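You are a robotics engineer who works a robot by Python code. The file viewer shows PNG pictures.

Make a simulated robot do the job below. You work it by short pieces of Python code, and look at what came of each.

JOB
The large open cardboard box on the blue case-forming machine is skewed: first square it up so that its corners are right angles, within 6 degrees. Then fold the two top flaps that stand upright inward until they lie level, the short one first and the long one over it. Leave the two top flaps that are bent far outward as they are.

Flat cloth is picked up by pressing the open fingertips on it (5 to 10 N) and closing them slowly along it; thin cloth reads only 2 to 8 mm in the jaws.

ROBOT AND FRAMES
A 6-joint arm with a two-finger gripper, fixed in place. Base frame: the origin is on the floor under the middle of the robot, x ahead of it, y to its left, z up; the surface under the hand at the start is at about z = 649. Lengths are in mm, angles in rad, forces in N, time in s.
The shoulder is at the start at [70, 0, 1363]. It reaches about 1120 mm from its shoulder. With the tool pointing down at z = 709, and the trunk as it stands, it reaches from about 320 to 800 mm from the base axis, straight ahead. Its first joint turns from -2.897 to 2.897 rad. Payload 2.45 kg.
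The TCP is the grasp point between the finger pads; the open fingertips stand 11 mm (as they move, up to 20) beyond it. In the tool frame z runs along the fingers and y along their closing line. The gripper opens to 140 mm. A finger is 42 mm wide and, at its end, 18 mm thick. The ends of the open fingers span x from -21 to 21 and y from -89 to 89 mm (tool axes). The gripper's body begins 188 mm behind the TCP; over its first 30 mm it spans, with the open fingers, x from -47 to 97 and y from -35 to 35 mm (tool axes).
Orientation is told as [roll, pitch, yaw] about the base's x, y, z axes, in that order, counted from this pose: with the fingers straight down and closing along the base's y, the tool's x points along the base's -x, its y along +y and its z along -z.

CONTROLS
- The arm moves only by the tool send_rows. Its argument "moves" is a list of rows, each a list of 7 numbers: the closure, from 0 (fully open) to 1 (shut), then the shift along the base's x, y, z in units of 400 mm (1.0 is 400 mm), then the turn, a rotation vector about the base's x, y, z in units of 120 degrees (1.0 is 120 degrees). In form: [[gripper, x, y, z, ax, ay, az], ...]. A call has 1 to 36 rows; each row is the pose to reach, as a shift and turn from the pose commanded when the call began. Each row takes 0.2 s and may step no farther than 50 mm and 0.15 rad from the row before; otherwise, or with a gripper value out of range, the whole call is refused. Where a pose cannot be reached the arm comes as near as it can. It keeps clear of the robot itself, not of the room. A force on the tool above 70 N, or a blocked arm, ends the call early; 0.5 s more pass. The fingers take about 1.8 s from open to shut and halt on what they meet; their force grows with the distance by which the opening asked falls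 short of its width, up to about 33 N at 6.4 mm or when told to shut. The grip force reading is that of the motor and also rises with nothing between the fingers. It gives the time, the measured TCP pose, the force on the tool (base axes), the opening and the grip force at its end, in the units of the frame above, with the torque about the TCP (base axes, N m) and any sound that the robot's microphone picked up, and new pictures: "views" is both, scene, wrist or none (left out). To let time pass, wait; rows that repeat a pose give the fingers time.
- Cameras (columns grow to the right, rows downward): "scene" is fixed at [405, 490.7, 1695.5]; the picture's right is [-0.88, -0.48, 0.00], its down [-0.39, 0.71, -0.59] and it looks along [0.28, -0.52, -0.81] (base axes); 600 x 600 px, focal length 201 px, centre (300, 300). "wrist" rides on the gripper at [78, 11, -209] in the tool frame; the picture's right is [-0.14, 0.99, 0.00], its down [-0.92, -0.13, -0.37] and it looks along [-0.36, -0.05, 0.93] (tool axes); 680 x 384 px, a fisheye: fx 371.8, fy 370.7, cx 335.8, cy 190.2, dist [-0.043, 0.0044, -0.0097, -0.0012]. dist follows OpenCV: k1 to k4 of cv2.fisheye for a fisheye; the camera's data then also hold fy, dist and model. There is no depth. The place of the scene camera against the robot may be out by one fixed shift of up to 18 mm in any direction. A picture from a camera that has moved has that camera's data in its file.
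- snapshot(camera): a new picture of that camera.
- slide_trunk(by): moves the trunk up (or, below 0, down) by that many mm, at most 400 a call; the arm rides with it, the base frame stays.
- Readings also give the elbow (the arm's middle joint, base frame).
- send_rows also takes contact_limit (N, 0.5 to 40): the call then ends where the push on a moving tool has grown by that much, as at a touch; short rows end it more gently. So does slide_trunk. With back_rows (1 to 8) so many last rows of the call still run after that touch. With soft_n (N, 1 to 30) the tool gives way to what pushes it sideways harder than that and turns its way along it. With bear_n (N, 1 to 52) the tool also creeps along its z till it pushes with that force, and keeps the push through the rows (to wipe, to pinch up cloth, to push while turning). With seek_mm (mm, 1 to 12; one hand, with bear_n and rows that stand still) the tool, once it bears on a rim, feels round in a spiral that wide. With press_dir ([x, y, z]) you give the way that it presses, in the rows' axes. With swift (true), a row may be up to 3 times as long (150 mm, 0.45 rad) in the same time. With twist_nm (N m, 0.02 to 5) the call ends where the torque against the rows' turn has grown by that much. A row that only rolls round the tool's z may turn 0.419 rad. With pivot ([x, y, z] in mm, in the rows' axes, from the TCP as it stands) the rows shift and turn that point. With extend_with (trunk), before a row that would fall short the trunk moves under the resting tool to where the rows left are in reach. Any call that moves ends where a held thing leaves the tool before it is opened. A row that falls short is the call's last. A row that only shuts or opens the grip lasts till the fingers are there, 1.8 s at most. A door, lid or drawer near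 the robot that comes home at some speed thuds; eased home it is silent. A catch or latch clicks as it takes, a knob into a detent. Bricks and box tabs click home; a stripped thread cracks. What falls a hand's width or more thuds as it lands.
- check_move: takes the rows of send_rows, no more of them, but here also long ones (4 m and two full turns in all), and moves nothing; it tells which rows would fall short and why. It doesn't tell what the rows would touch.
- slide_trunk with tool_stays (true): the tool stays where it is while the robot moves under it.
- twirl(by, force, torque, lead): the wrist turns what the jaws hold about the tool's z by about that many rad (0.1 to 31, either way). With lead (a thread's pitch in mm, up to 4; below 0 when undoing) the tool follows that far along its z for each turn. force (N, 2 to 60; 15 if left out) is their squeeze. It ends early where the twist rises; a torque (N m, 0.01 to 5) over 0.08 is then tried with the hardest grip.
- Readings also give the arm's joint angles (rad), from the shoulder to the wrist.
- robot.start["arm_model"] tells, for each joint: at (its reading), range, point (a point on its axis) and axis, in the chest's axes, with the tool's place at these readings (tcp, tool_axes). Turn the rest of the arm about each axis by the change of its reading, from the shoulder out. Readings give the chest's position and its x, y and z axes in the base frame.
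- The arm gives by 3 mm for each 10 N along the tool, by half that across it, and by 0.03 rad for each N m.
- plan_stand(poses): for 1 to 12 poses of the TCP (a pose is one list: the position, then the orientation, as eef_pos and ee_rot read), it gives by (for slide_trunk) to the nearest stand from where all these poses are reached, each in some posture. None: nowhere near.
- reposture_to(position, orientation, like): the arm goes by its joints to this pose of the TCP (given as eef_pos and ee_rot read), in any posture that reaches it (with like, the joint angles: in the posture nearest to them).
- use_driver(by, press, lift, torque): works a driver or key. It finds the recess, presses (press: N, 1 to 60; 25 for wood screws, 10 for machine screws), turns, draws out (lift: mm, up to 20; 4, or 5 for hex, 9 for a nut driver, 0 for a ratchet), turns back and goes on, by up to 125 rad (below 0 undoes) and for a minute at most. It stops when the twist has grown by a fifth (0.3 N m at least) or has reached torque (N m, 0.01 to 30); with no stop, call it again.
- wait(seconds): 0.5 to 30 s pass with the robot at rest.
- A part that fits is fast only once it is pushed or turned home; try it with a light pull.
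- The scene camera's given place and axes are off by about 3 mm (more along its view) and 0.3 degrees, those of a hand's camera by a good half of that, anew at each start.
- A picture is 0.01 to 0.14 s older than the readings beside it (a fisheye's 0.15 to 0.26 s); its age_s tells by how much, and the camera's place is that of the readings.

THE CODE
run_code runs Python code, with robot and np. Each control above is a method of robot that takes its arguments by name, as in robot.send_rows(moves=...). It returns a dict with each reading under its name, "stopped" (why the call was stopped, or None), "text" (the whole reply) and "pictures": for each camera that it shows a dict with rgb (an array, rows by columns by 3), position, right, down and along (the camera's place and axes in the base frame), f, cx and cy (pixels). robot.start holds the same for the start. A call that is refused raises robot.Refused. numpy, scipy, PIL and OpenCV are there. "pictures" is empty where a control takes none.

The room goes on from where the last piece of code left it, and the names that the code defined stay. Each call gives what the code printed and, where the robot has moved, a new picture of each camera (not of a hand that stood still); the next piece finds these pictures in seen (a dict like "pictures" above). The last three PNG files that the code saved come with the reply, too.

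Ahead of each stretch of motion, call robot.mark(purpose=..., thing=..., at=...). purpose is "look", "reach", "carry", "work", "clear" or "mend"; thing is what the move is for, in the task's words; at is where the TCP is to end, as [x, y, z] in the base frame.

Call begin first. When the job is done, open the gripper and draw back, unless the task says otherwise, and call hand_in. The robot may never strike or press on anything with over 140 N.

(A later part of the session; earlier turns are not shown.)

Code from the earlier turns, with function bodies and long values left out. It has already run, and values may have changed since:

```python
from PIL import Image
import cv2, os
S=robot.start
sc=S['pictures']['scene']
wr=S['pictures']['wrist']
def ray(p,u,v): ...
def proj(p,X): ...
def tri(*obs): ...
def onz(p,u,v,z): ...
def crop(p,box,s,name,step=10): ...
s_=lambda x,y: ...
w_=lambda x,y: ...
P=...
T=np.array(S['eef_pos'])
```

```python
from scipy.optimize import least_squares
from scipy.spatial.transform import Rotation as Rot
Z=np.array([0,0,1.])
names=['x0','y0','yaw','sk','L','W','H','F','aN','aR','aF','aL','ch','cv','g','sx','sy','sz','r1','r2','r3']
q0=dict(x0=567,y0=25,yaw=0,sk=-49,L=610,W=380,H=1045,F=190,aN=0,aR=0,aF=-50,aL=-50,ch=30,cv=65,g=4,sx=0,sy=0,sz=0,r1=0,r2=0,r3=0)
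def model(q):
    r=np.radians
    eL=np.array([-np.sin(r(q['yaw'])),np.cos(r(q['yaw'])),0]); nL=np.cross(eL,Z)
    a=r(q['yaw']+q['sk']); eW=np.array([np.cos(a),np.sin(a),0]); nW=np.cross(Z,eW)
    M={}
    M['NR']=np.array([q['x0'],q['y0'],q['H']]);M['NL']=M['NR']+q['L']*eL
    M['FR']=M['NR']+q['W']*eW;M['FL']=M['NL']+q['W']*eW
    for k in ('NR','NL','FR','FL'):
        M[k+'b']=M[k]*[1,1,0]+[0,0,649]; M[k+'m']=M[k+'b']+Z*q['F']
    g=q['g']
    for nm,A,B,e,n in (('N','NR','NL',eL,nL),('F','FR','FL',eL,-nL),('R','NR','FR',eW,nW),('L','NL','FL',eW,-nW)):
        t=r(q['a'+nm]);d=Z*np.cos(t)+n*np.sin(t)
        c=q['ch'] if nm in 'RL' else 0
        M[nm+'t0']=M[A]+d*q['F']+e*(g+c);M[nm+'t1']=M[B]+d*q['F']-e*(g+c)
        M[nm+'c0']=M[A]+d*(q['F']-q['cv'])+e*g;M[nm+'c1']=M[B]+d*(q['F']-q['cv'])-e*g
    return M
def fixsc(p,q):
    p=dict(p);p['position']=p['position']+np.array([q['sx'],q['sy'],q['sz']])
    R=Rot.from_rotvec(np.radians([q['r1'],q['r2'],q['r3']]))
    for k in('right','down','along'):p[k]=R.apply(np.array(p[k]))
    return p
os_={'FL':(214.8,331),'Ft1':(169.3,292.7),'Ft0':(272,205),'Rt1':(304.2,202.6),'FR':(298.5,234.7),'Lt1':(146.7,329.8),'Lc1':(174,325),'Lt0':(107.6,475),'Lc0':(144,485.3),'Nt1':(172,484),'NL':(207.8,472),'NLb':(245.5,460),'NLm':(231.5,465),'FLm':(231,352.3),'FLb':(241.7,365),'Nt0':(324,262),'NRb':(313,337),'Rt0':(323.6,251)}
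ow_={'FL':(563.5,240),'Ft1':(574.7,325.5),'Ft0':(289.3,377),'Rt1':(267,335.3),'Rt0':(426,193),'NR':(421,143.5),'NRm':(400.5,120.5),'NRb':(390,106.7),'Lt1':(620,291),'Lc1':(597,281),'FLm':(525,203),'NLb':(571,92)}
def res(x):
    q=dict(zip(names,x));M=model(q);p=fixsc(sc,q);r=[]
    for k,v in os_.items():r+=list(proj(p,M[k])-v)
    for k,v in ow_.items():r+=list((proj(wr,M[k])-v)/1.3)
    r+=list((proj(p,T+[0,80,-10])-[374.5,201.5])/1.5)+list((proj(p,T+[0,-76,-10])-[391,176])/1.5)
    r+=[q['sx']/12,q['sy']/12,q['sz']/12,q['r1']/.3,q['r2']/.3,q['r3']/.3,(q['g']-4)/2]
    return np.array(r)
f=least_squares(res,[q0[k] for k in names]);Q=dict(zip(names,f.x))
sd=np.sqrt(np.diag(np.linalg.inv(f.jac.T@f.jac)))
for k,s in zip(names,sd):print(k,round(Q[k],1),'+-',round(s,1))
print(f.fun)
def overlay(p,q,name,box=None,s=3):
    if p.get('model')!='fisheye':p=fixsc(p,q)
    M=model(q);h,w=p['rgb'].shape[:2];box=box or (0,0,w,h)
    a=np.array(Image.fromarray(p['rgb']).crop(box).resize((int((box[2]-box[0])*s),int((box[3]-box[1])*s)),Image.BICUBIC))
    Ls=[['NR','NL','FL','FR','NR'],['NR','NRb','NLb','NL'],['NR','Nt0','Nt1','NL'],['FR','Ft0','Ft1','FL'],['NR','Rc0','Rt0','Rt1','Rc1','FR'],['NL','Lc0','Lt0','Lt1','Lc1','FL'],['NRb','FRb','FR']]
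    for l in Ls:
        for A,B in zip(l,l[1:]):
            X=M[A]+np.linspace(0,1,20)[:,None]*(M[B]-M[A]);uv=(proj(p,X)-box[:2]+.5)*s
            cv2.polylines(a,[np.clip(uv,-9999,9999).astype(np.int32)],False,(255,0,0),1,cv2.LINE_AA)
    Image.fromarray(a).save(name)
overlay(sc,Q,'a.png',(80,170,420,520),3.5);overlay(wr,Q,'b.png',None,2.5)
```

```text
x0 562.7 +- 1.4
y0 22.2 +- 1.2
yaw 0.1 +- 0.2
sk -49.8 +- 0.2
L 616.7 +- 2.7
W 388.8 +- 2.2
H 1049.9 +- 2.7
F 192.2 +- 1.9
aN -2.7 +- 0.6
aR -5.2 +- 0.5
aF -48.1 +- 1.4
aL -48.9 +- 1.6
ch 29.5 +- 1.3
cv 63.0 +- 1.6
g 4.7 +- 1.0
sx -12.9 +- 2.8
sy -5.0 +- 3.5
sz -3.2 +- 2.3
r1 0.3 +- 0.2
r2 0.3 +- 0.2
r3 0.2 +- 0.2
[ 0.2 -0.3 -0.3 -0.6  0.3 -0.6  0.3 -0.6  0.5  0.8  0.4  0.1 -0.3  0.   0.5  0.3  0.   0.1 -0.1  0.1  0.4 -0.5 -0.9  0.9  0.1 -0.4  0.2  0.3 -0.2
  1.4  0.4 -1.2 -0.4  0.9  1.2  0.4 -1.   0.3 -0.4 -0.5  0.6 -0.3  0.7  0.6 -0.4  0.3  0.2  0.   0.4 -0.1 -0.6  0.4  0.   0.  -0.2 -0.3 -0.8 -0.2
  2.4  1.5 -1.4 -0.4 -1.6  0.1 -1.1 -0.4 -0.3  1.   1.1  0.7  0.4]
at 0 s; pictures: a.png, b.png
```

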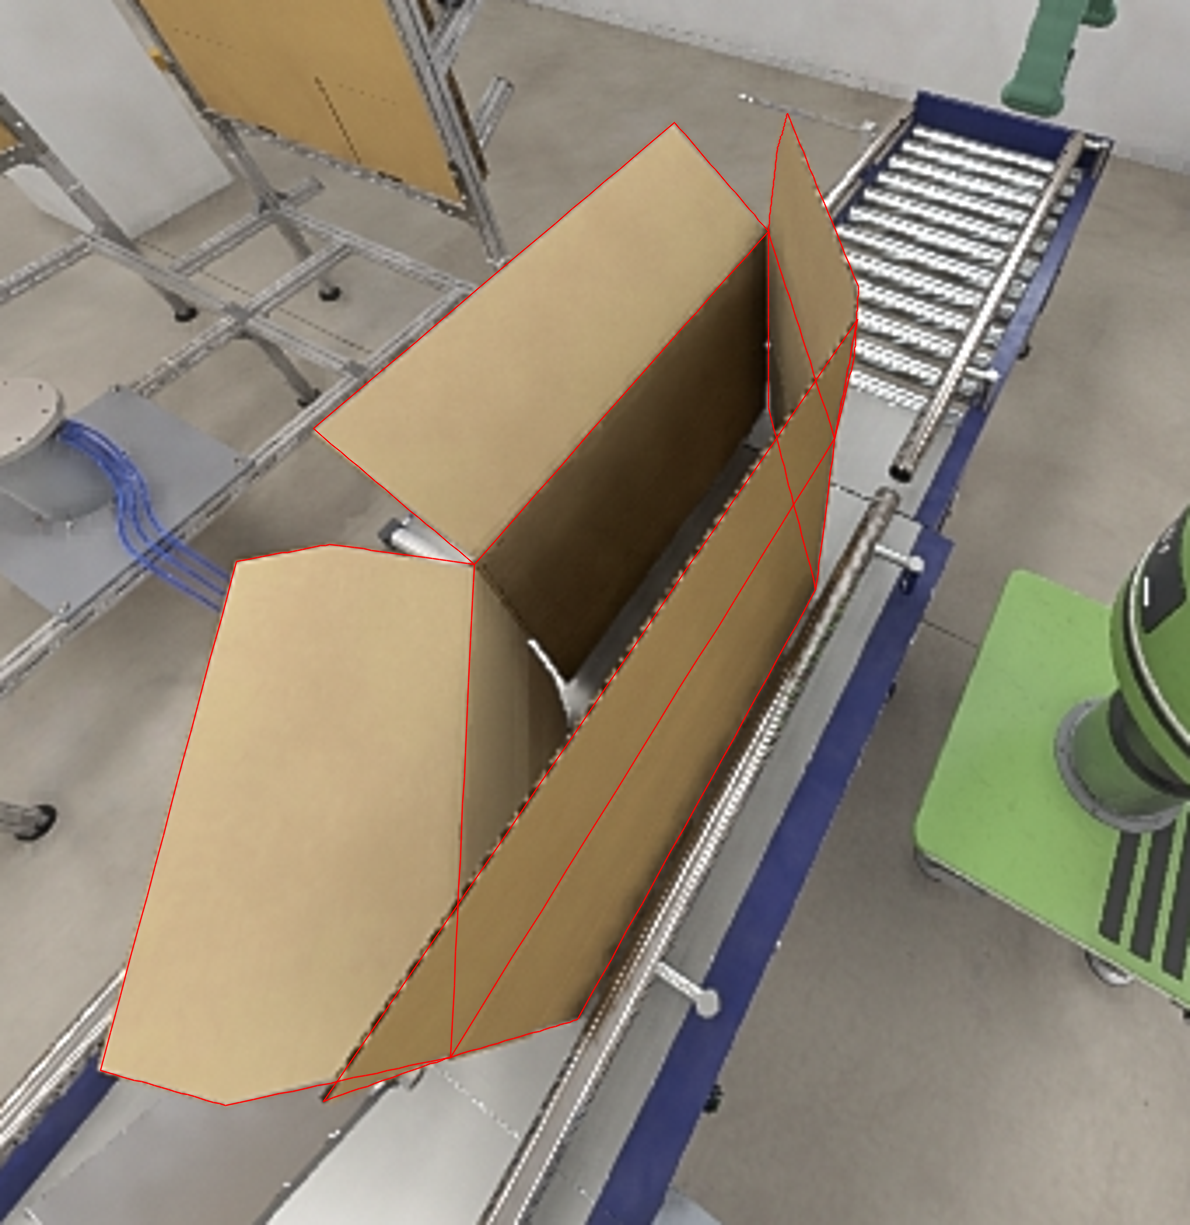

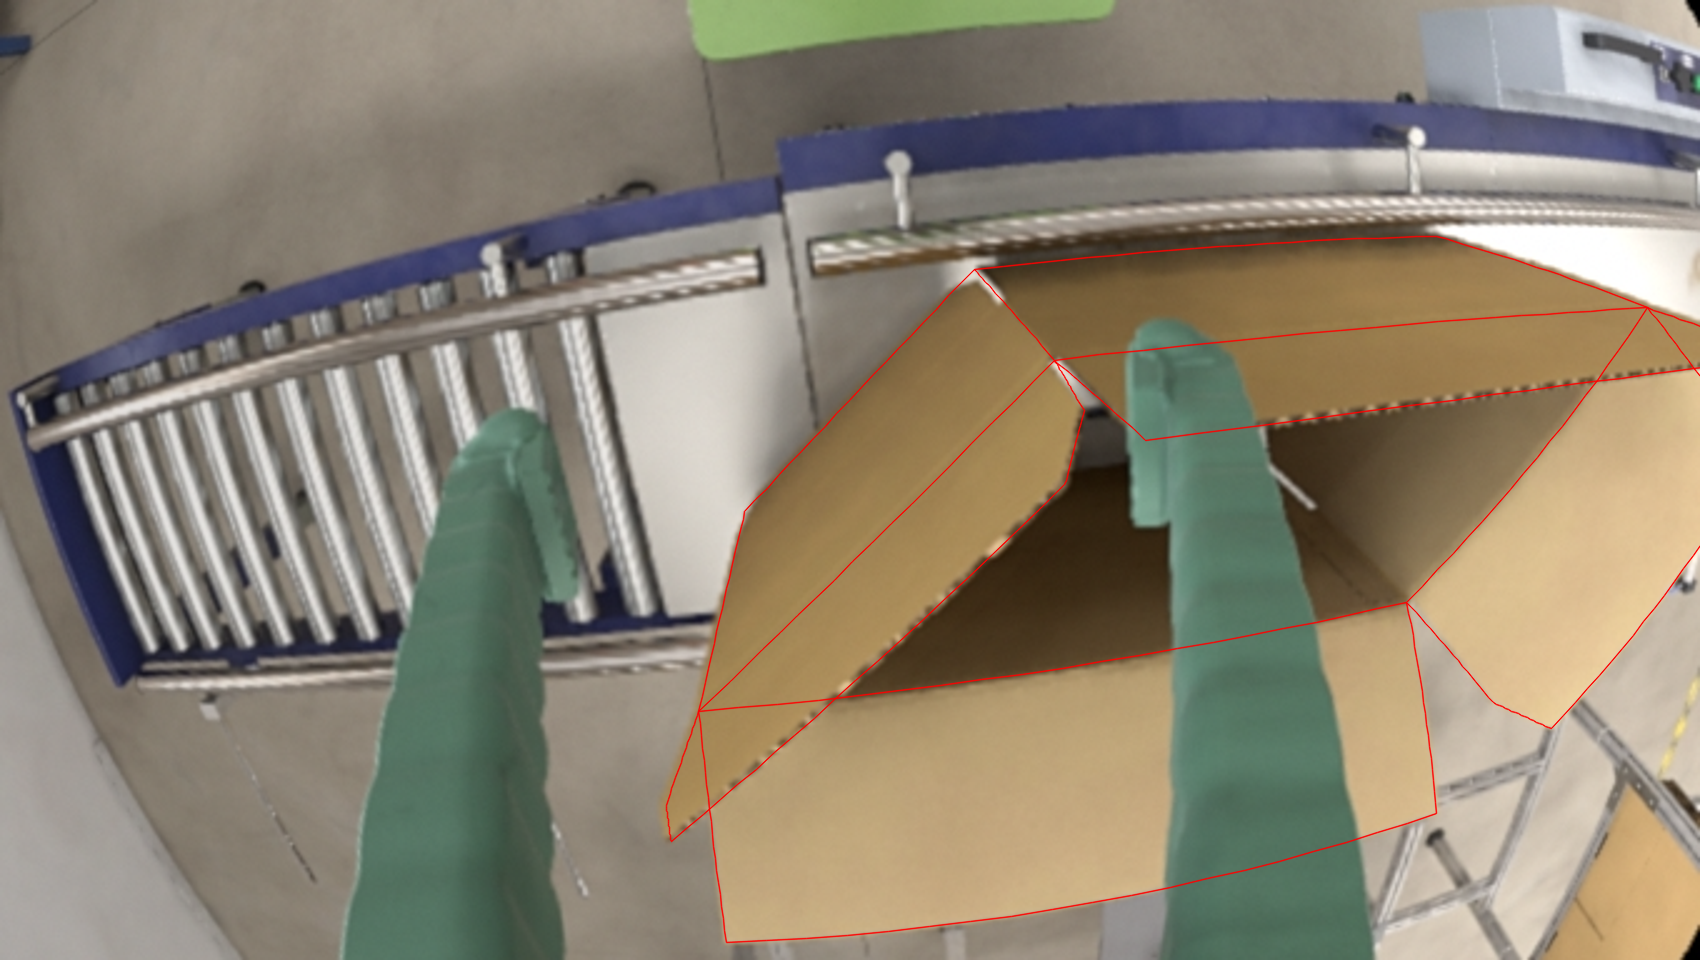

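```python
for u,v in ((226,380),(218,300),(466,380),(468,300),(468,215),(453,209),(230,238),(137,380),(548,380)):
    o,d=ray(wr,u,v)
    print(u,v,[ (o+d*(T[0]+dx-o[0])/d[0])-T for dx in(-18,0,18)])
cmd={'p':T.copy(),'R':Rot.identity(),'g':0.}
def rows_of(poses):
    return [[float(np.clip(g,0,1))]+list((np.array(p)-cmd['p'])/400)+list((R*cmd['R'].inv()).as_rotvec()/np.radians(120)) for p,R,g in poses]
def show(r):
    print({k:r.get(k) for k in('stopped','time_s','eef_pos','ee_rot','force','ft_torque','finger_gap','grasp_force')})
def go(poses,**kw):
    r=robot.send_rows(moves=rows_of(poses),**kw)
    if r['stopped']:
        cmd.update(p=np.array(r['eef_pos']),R=Rot.from_euler('xyz',r['ee_rot']),g=poses[-1][2])
    else: cmd.update(p=np.array(poses[-1][0],float),R=poses[-1][1],g=poses[-1][2])
    print(r['text']);return r
def bez(pts,n=400):
    from scipy.special import comb
    pts=np.array(pts,float);k=len(pts)-1;t=np.linspace(0,1,n)[:,None]
    return sum(comb(k,i)*t**i*(1-t)**(k-i)*pts[i] for i in range(k+1))
def ease(n,a=.25):
    t=(np.arange(n)+.5)/n;v=np.minimum(1,np.minimum(t,1-t)/a);return np.cumsum(v)/v.sum()
def along(C,n):
    s=np.r_[0,np.cumsum(np.linalg.norm(np.diff(C,axis=0),axis=1))];e=ease(n)
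    return np.stack([np.interp(e*s[-1],s,C[:,i]) for i in range(3)],1),e
def slerp(A,B,t):return Rot.from_rotvec((B*A.inv()).as_rotvec()*np.clip(t,0,1))*A
Rz=lambda d:Rot.from_euler('z',d,degrees=True)
NR=np.array([Q['x0'],Q['y0'],0]);rg=255;zg=1115
def wallpose(a,off=0,z=zg):
    return NR+Rz(a).apply([rg,off,z])
a0=Q['sk']+Q['yaw']
top=wallpose(a0,-12,1275);G=wallpose(a0,-2)
C=np.vstack([bez([T,wallpose(a0,-12,1420),top]),bez([top,G],100)[1:]])
X,e=along(C,18)
reach=[(x,slerp(cmd['R'],Rz(a0),t/.62),.35*min(1,t/.6)) for x,t in zip(X,e)]
print(X)
swing=[(wallpose(a,-2),Rz(a),1) for a in np.linspace(a0,8,10)]
print(robot.check_move(moves=rows_of(reach+swing))['text'])
```

```text
226 380 [array([-18. , -22.5, 159.6]), array([  0. , -32.2, 144.8]), array([ 18. , -41.9, 130. ])]
218 300 [array([-18. , -32.5, 128.9]), array([  0. , -45.2, 105. ]), array([ 18. , -57.8,  81.2])]
466 380 [array([-18. ,  28. , 165.5]), array([  0. ,  33.2, 152.5]), array([ 18. ,  38.3, 139.4])]
468 300 [array([-18. ,  35.3, 140.5]), array([  0. ,  42.7, 120. ]), array([18. , 50. , 99.6])]
468 215 [array([-18. ,  49.8,  94.9]), array([ 0. , 61.4, 61. ]), array([18. , 73.1, 27.1])]
453 209 [array([-18. ,  45.9,  88.3]), array([ 0. , 56.4, 52.6]), array([18. , 66.9, 16.8])]
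230 238 [array([-18. , -38.9,  89.8]), array([  0. , -53.4,  54.5]), array([ 18. , -67.9,  19.1])]
137 380 [array([-18. , -46.3, 161.9]), array([  0. , -63.1, 147.8]), array([ 18. , -79.8, 133.8])]
548 380 [array([-18. ,  44.5, 171.4]), array([  0. ,  54.5, 160. ]), array([ 18. ,  64.6, 148.7])]
[[ 474.4 -111.5 1441.8]
 [ 486.2 -114.8 1440.6]
 [ 505.8 -120.3 1438.2]
 [ 533.1 -128.  1433.9]
 [ 567.8 -137.7 1426.4]
 [ 601.9 -147.3 1416.1]
 [ 634.7 -156.5 1402.1]
 [ 665.1 -165.  1383.1]
 [ 690.9 -172.3 1358. ]
 [ 709.2 -177.4 1326.5]
 [ 717.7 -179.8 1290.8]
 [ 719.4 -179.2 1254. ]
 [ 721.2 -177.7 1217.2]
 [ 723.  -176.2 1180.4]
 [ 724.3 -175.  1151.8]
 [ 725.3 -174.2 1131.4]
 [ 725.9 -173.7 1119.1]
 [ 726.1 -173.5 1115. ]]
every row is in reach
at 0 s; pictures: scene, wrist
```

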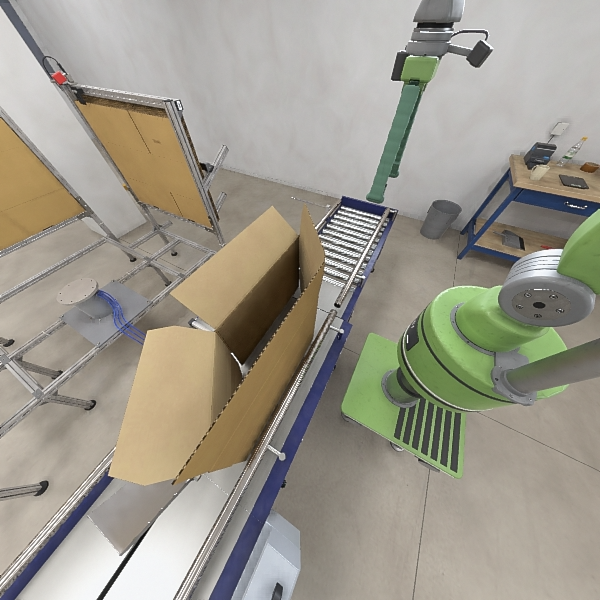

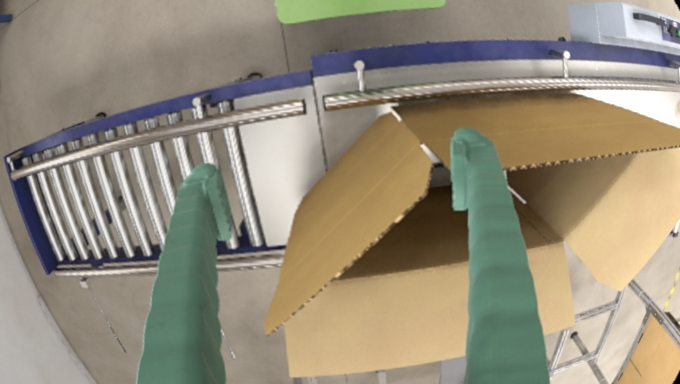

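```python
robot.mark(purpose="reach",thing="upright short flap of the cardboard box",at=[float(v) for v in G])
r=go(reach,views='both')
overlay(r['pictures']['wrist'],Q,'b.png',None,2);overlay(r['pictures']['scene'],Q,'a.png',(80,130,420,520),3)
```

```text
time_s: 4.1
eef_pos: [726.7, -174.0, 1115.7]
ee_rot: [0.003, -0.001, -0.869]
force: [0.3, 0.7, 0.0]
ft_torque: [-0.02, 0.02, -0.01]
finger_gap: 91.3
grasp_force: 0.0
joint angles: [0.26, 0.836, 0.0, 1.316, 0.003, 0.99, 0.606]
elbow: [392.7, -85.3, 1612.1]
joints allow a turn about the tool's z of: [2.269, -3.491]
trunk travel left (down, up): [-173.0, 57.0]
chest position: [40.8, -0.7, 1363.2]
chest axes: [[1.0, 0.0, -0.0001], [0.0, 1.0, 0.0], [0.0001, 0.0, 1.0]]
at 4 s; pictures: scene, wrist, b.png, a.png
```

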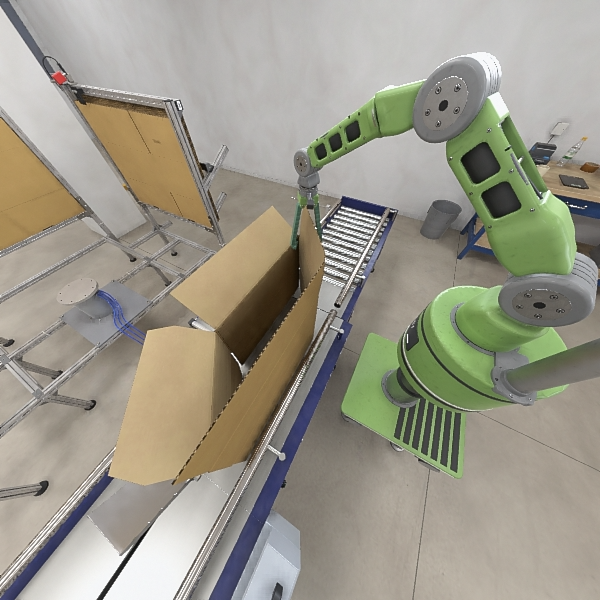

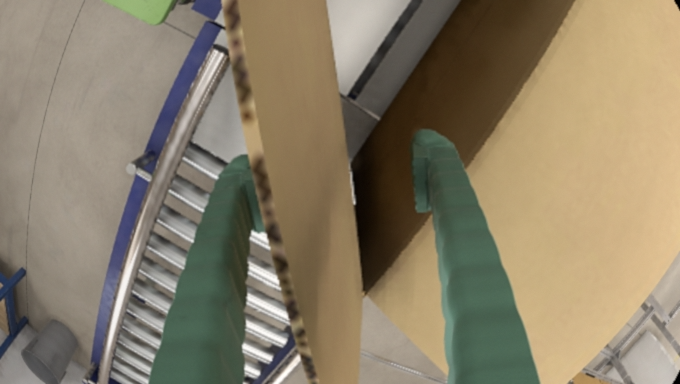

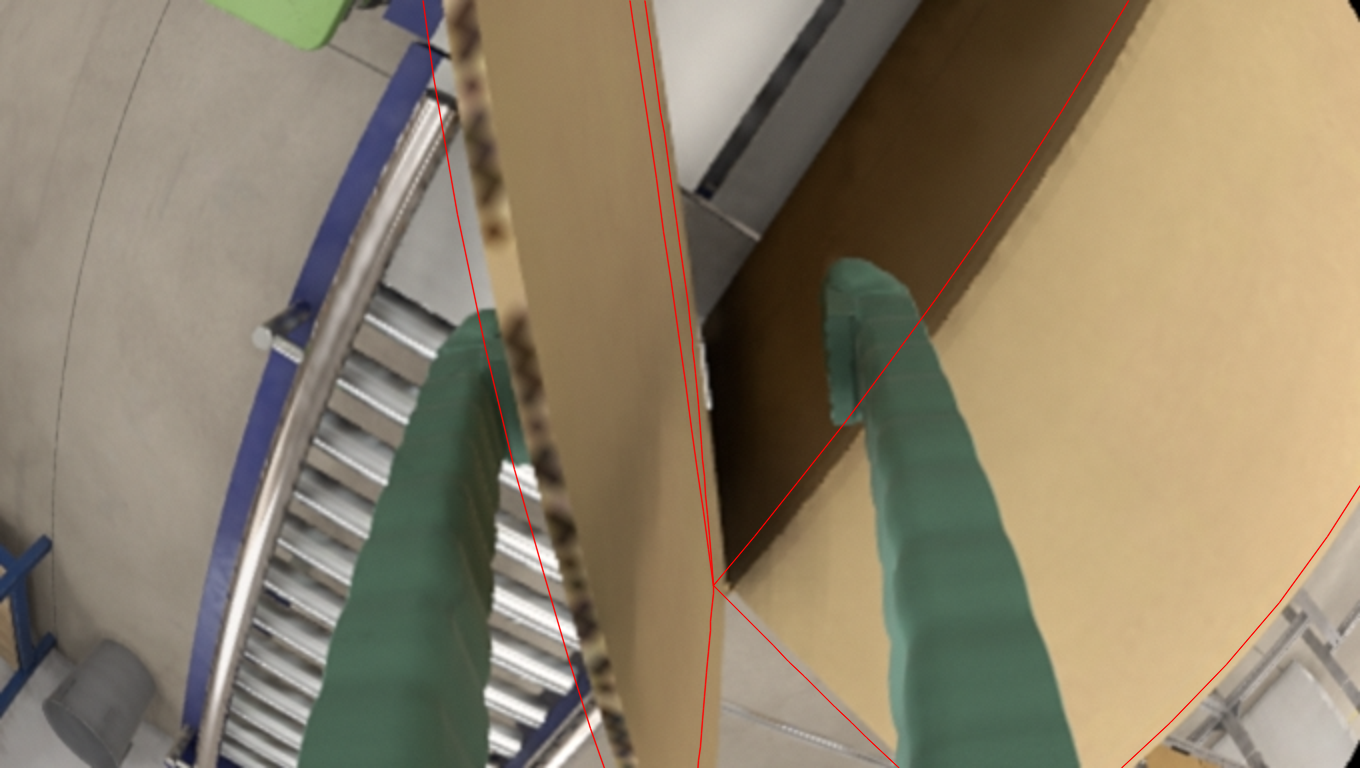

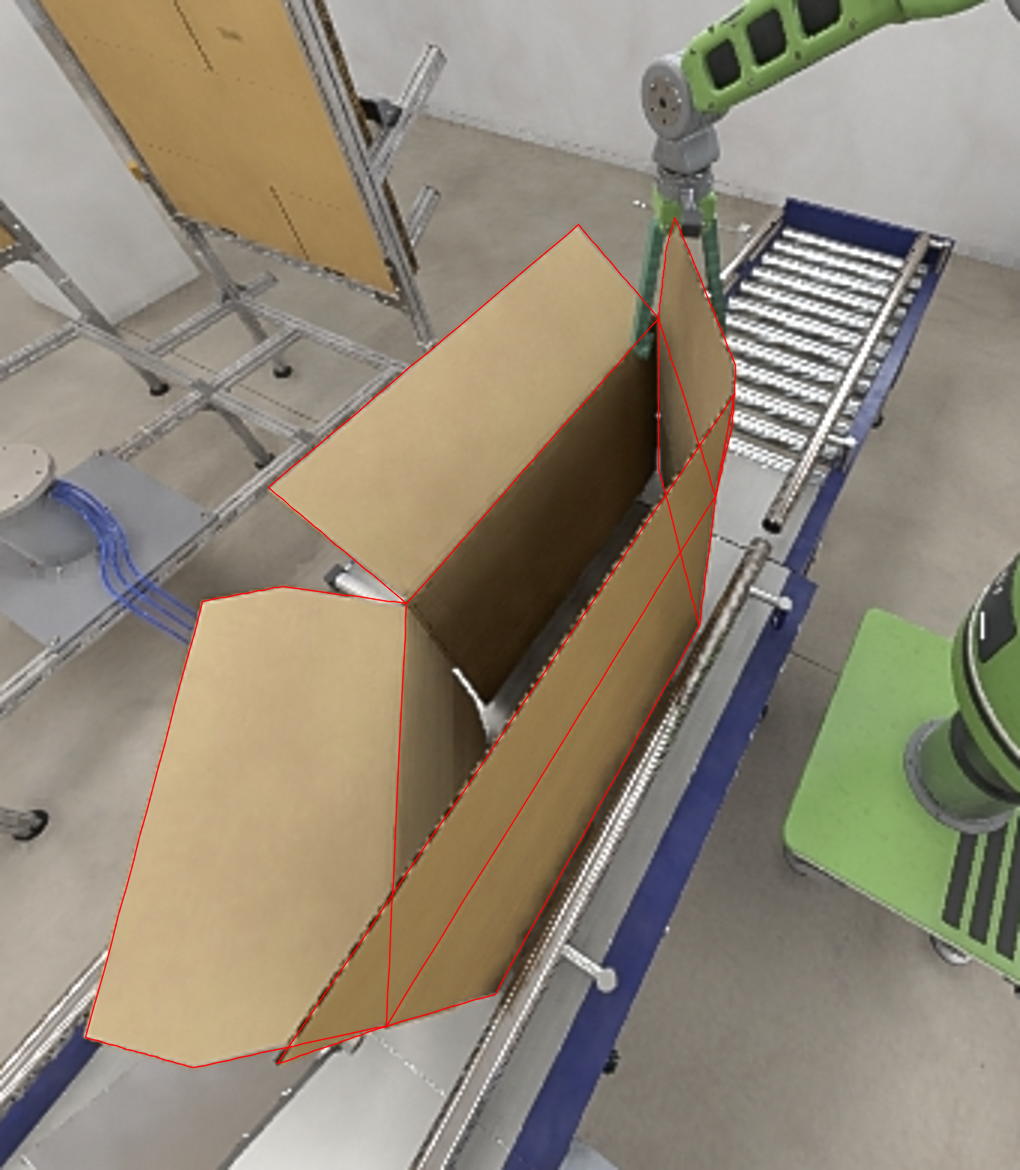

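```python
r=go([(G,Rz(a0),1)])
a1=-32
robot.mark(purpose="work",thing="cardboard box (square it up)",at=[float(v) for v in wallpose(a1,0)])
r=go([(wallpose(a0+(a1-a0)*t,-2+2*t),Rz(a0+(a1-a0)*t),1) for t in ease(9)],views='both')
q=dict(Q,sk=a1,aR=0)
overlay(r['pictures']['wrist'],q,'b.png',None,2);overlay(r['pictures']['scene'],q,'a.png',(40,130,420,520),3)
```

```text
time_s: 6.2
eef_pos: [726.4, -174.5, 1115.9]
ee_rot: [0.005, -0.001, -0.871]
force: [-0.4, -1.3, 0.0]
mean force: [0.04, -0.26, -0.06]
ft_torque: [-0.02, -0.02, -0.1]
finger_gap: 4.0
grasp_force: 30.5
joint angles: [0.26, 0.834, 0.0, 1.318, 0.002, 0.988, 0.607]
elbow: [392.2, -86.2, 1614.2]
joints allow a turn about the tool's z of: [2.269, -3.491]
trunk travel left (down, up): [-173.0, 57.0]
chest position: [40.7, -0.8, 1363.2]
chest axes: [[1.0, 0.0, 0.0], [0.0, 1.0, 0.0001], [0.0, -0.0001, 1.0]]
time_s: 8.5
eef_pos: [780.8, -112.7, 1116.2]
ee_rot: [0.0, 0.002, -0.564]
force: [1.7, -0.2, 0.3]
ft_torque: [0.09, 0.09, -0.13]
finger_gap: 4.0
grasp_force: 30.1
joint angles: [0.157, 0.939, 0.0, 1.108, -0.002, 1.096, 0.407]
elbow: [426.2, -55.3, 1576.8]
joints allow a turn about the tool's z of: [2.618, -3.316]
trunk travel left (down, up): [-173.0, 57.0]
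chest position: [40.9, -0.7, 1363.2]
chest axes: [[1.0, 0.0, -0.0001], [0.0, 1.0, 0.0], [0.0001, 0.0, 1.0]]
at 8 s; pictures: scene, wrist, b.png, a.png
```

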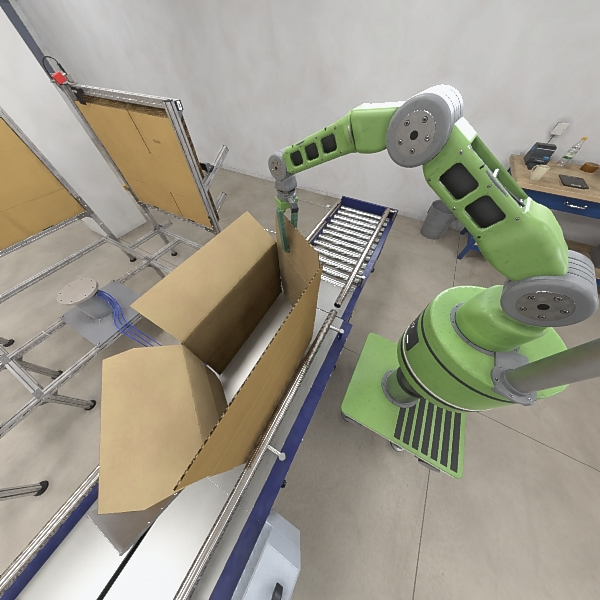

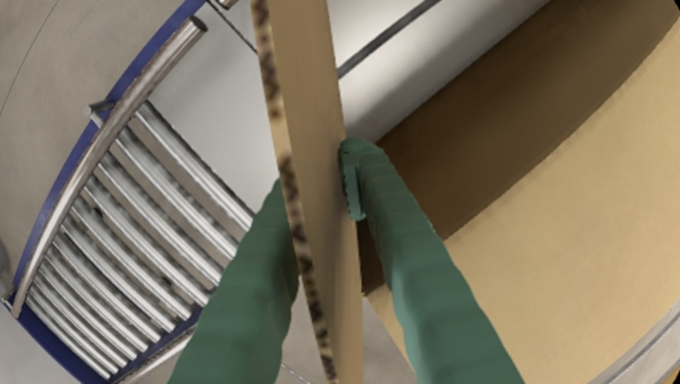

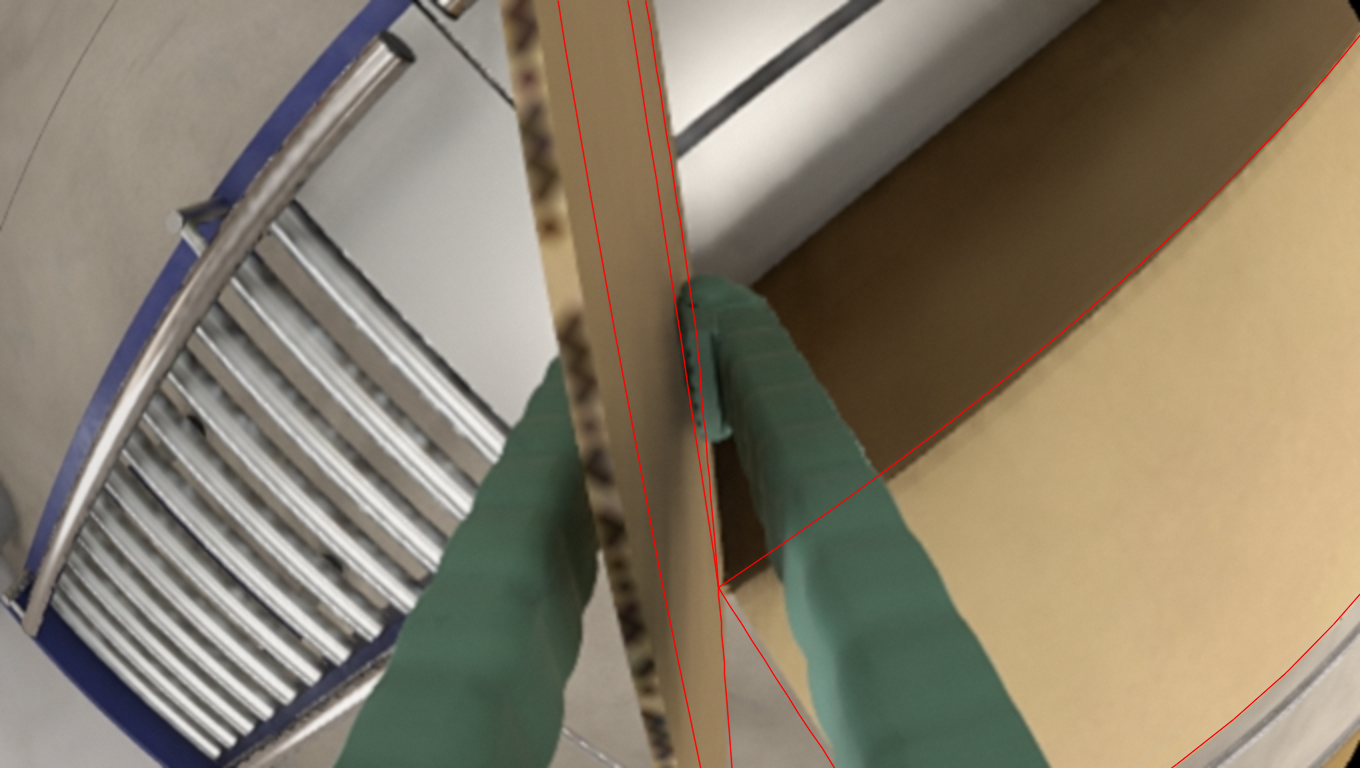

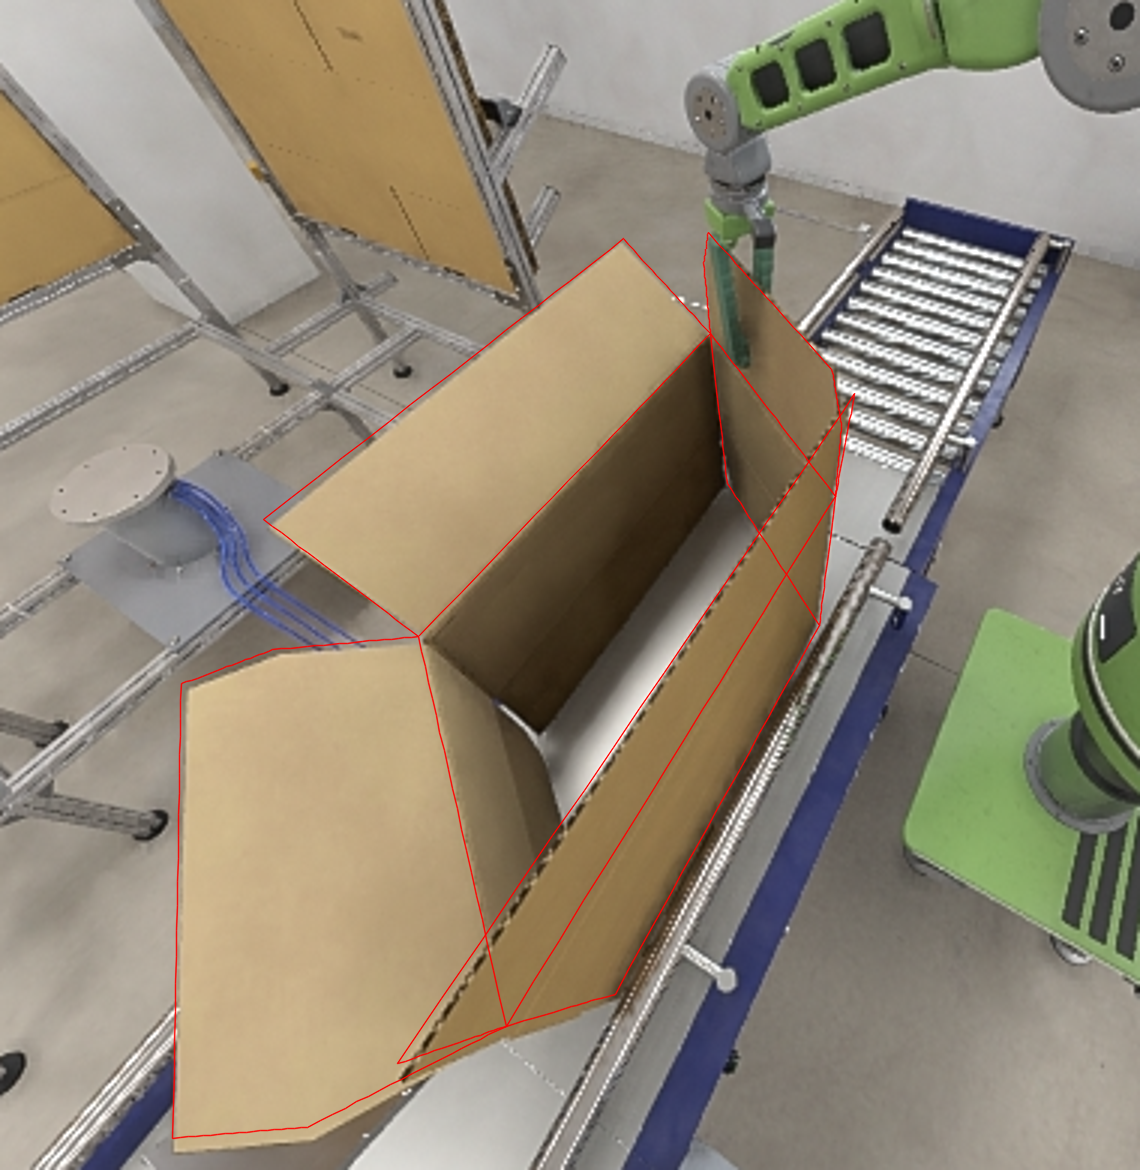

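```python
sc1=seen['scene'];wr1=seen['wrist']
crop(sc1,(230,195,350,350),7,'a.png');crop(sc1,(85,290,290,525),5,'b.png')
p=fixsc(sc,Q)
print('rail end',tri((p,333,311),(wr,324.5,102.5)))
print('knob',tri((p,341.3,330.6),(wr,358.7,64.3)),tri((p,281.5,456),(wr,566,54.3)))
```

```text
rail end (array([ 519.9, -147.2,  727.5]), [3.2, 3.2])
knob (array([433. , -50.7, 734.5]), [1.8, 1.8]) (array([431.6, 547.7, 737.9]), [2.6, 2.6])
at 8 s; pictures: a.png, b.png
```

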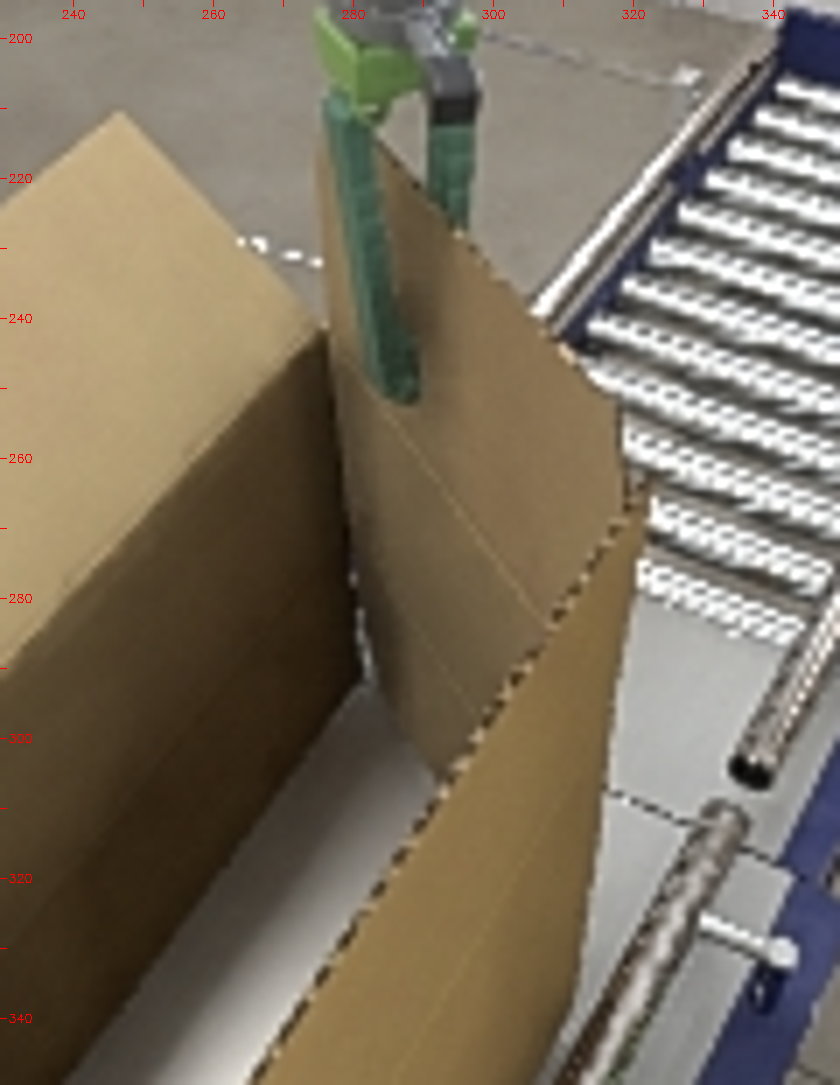

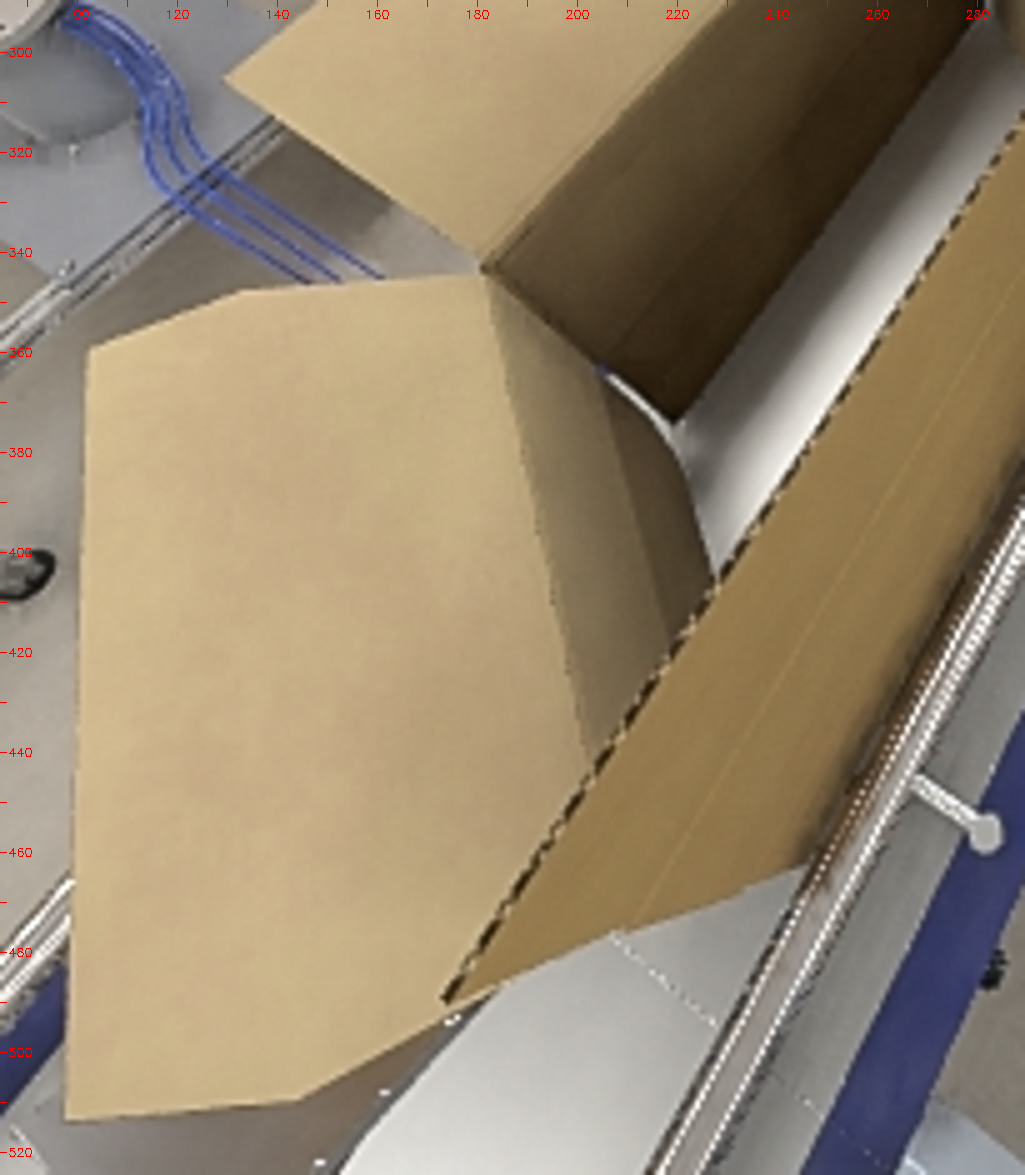

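```python
def fitpose(obs,q,free=('x0','y0','yaw','sk','aN','aR','aF','aL')):
    def rs(x):
        qq=dict(q,**dict(zip(free,x)));M=model(qq);r=[]
        for p,o in obs:
            if p.get('model')!='fisheye':p=fixsc(p,qq)
            for k,v in o.items():r+=list(proj(p,M[k])-v)
        return np.r_[r,[(qq[k]-q[k])/300 for k in free]]
    f=least_squares(rs,[q[k] for k in free]);qq=dict(q,**dict(zip(free,f.x)))
    print({k:round(float(qq[k]),1) for k in free},'\nres',f.fun[:-len(free)]);return qq
o1={'Ft0':(246.7,210.3),'FR':(276.3,241.3),'Rt0':(318,251.5),'Nt0':(322.3,263.3),'NRb':(311.7,338),'FRb':(281.7,291.5),'Ft1':(129,305.2),'FL':(181.3,344),'FLm':(204.5,363.3),'FLb':(220,375),'Lc1':(133,347.5),'Lt1':(102,359.5),'Lt0':(97.3,513.3),'Lc0':(144.3,509.3),'Nt1':(173.7,489.7),'NL':(209.7,476.3),'NLm':(233,468)}
Q1=fitpose([(sc1,o1),(wr1,{'FR':(363,295)})],dict(Q,sk=-32))
```

```text
{'x0': 568.4, 'y0': 26.4, 'yaw': 1.5, 'sk': -33.9, 'aN': -2.7, 'aR': -3.8, 'aF': -49.1, 'aL': -48.3} 
res [-0.9 -0.5 -0.7 -0.7  0.1  0.2  0.  -2.3 -0.3  0.1 -0.3 -0.9 -0.6  0.  -0.4 -0.7 -0.1  0.2 -0.9  1.  -0.5  0.   0.1 -0.6  1.   0.4 -0.9  0.7  0.1
  0.6  0.1 -0.6 -0.1 -0.3 -0.9 -0.2]
at 8 s; pictures: none, as the robot has not moved
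```

```python
p=fixsc(sc,Q)
crop(sc,(0,420,230,600),5,'a.png')
for uv,z in (((112,455),730),((5,582),730),((333,311),730),((185,595),730),((121,555),649),((87,515),649),((197,479),649),((190,321),730),((212,329),730)):print(uv,onz(p,*uv,z))
print(onz(wr,270,262,730),onz(wr,70,274,730))
print(onz(wr,324.5,95.5,730),onz(wr,325.5,110.5,730))
```

```text
(112, 455) [998.2 854.8 730. ]
(5, 582) [ 989.4 1186.1  730. ]
(333, 311) [ 522.8 -145.9  730. ]
(185, 595) [510.3 949.2 730. ]
(121, 555) [ 769.2 1033.6  649. ]
(87, 515) [ 963.6 1034.3  649. ]
(197, 479) [688.9 772.2 649. ]
(190, 321) [1182.7  292.7  730. ]
(212, 329) [1042.9  271.4  730. ]
[ 955.1 -376.6  730. ] [  962.7 -1228.6   730. ]
[ 498.6 -144.6  730. ] [ 536.9 -147.5  730. ]
at 8 s; pictures: a.png
```

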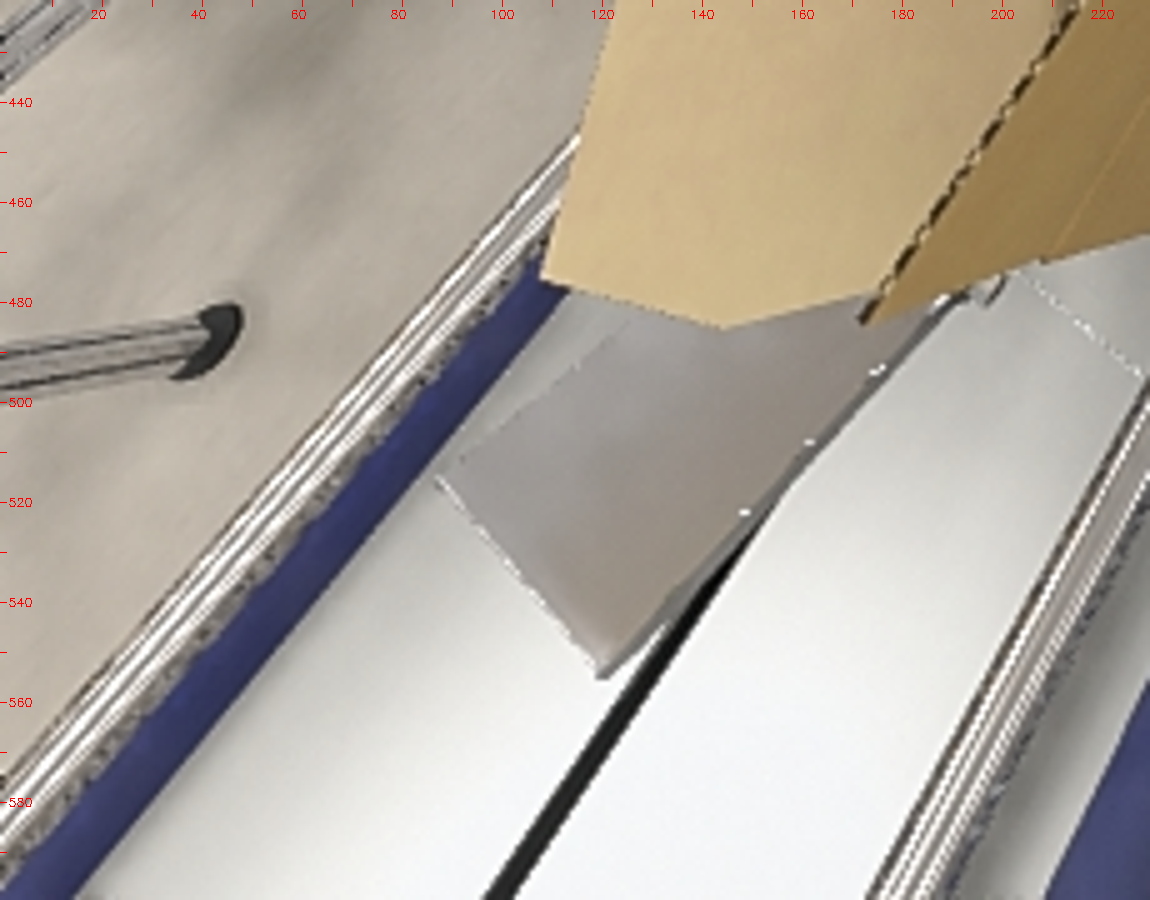

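```python
a2=2.0
def wp(a,t):return wallpose(a,0)*(1-t)+t*(np.array([559,22,0])+Rz(a).apply([254,-3,zg]))
robot.mark(purpose="work",thing="cardboard box (square it up)",at=[float(v) for v in wp(a2,1)])
r=go([(wp(a1+(a2-a1)*t,t),Rz(a1+(a2-a1)*t),1) for t in ease(15)],views='both')
sc2=r['pictures']['scene'];wr2=r['pictures']['wrist']
q=dict(Q1,x0=560,y0=22,yaw=2,sk=0)
overlay(sc2,q,'c.png',(20,130,420,600),2.5)
crop(sc2,(180,195,350,350),6,'a.png');crop(sc2,(30,330,290,600),4.5,'b.png')
```

```text
time_s: 11.8
eef_pos: [814.5, 27.7, 1116.5]
ee_rot: [-0.003, 0.003, 0.03]
force: [-0.4, -1.7, -0.4]
ft_torque: [-0.01, 0.02, -0.19]
finger_gap: 4.0
grasp_force: 31.0
joint angles: [-0.038, 1.019, 0.0, 0.949, -0.003, 1.176, 0.009]
elbow: [446.9, 11.8, 1545.7]
joints allow a turn about the tool's z of: [2.967, -2.967]
trunk travel left (down, up): [-173.0, 57.0]
chest position: [40.7, -0.6, 1363.2]
chest axes: [[1.0, 0.0, 0.0], [0.0, 1.0, -0.0001], [0.0, 0.0001, 1.0]]
at 12 s; pictures: scene, wrist, c.png, a.png, b.png
```

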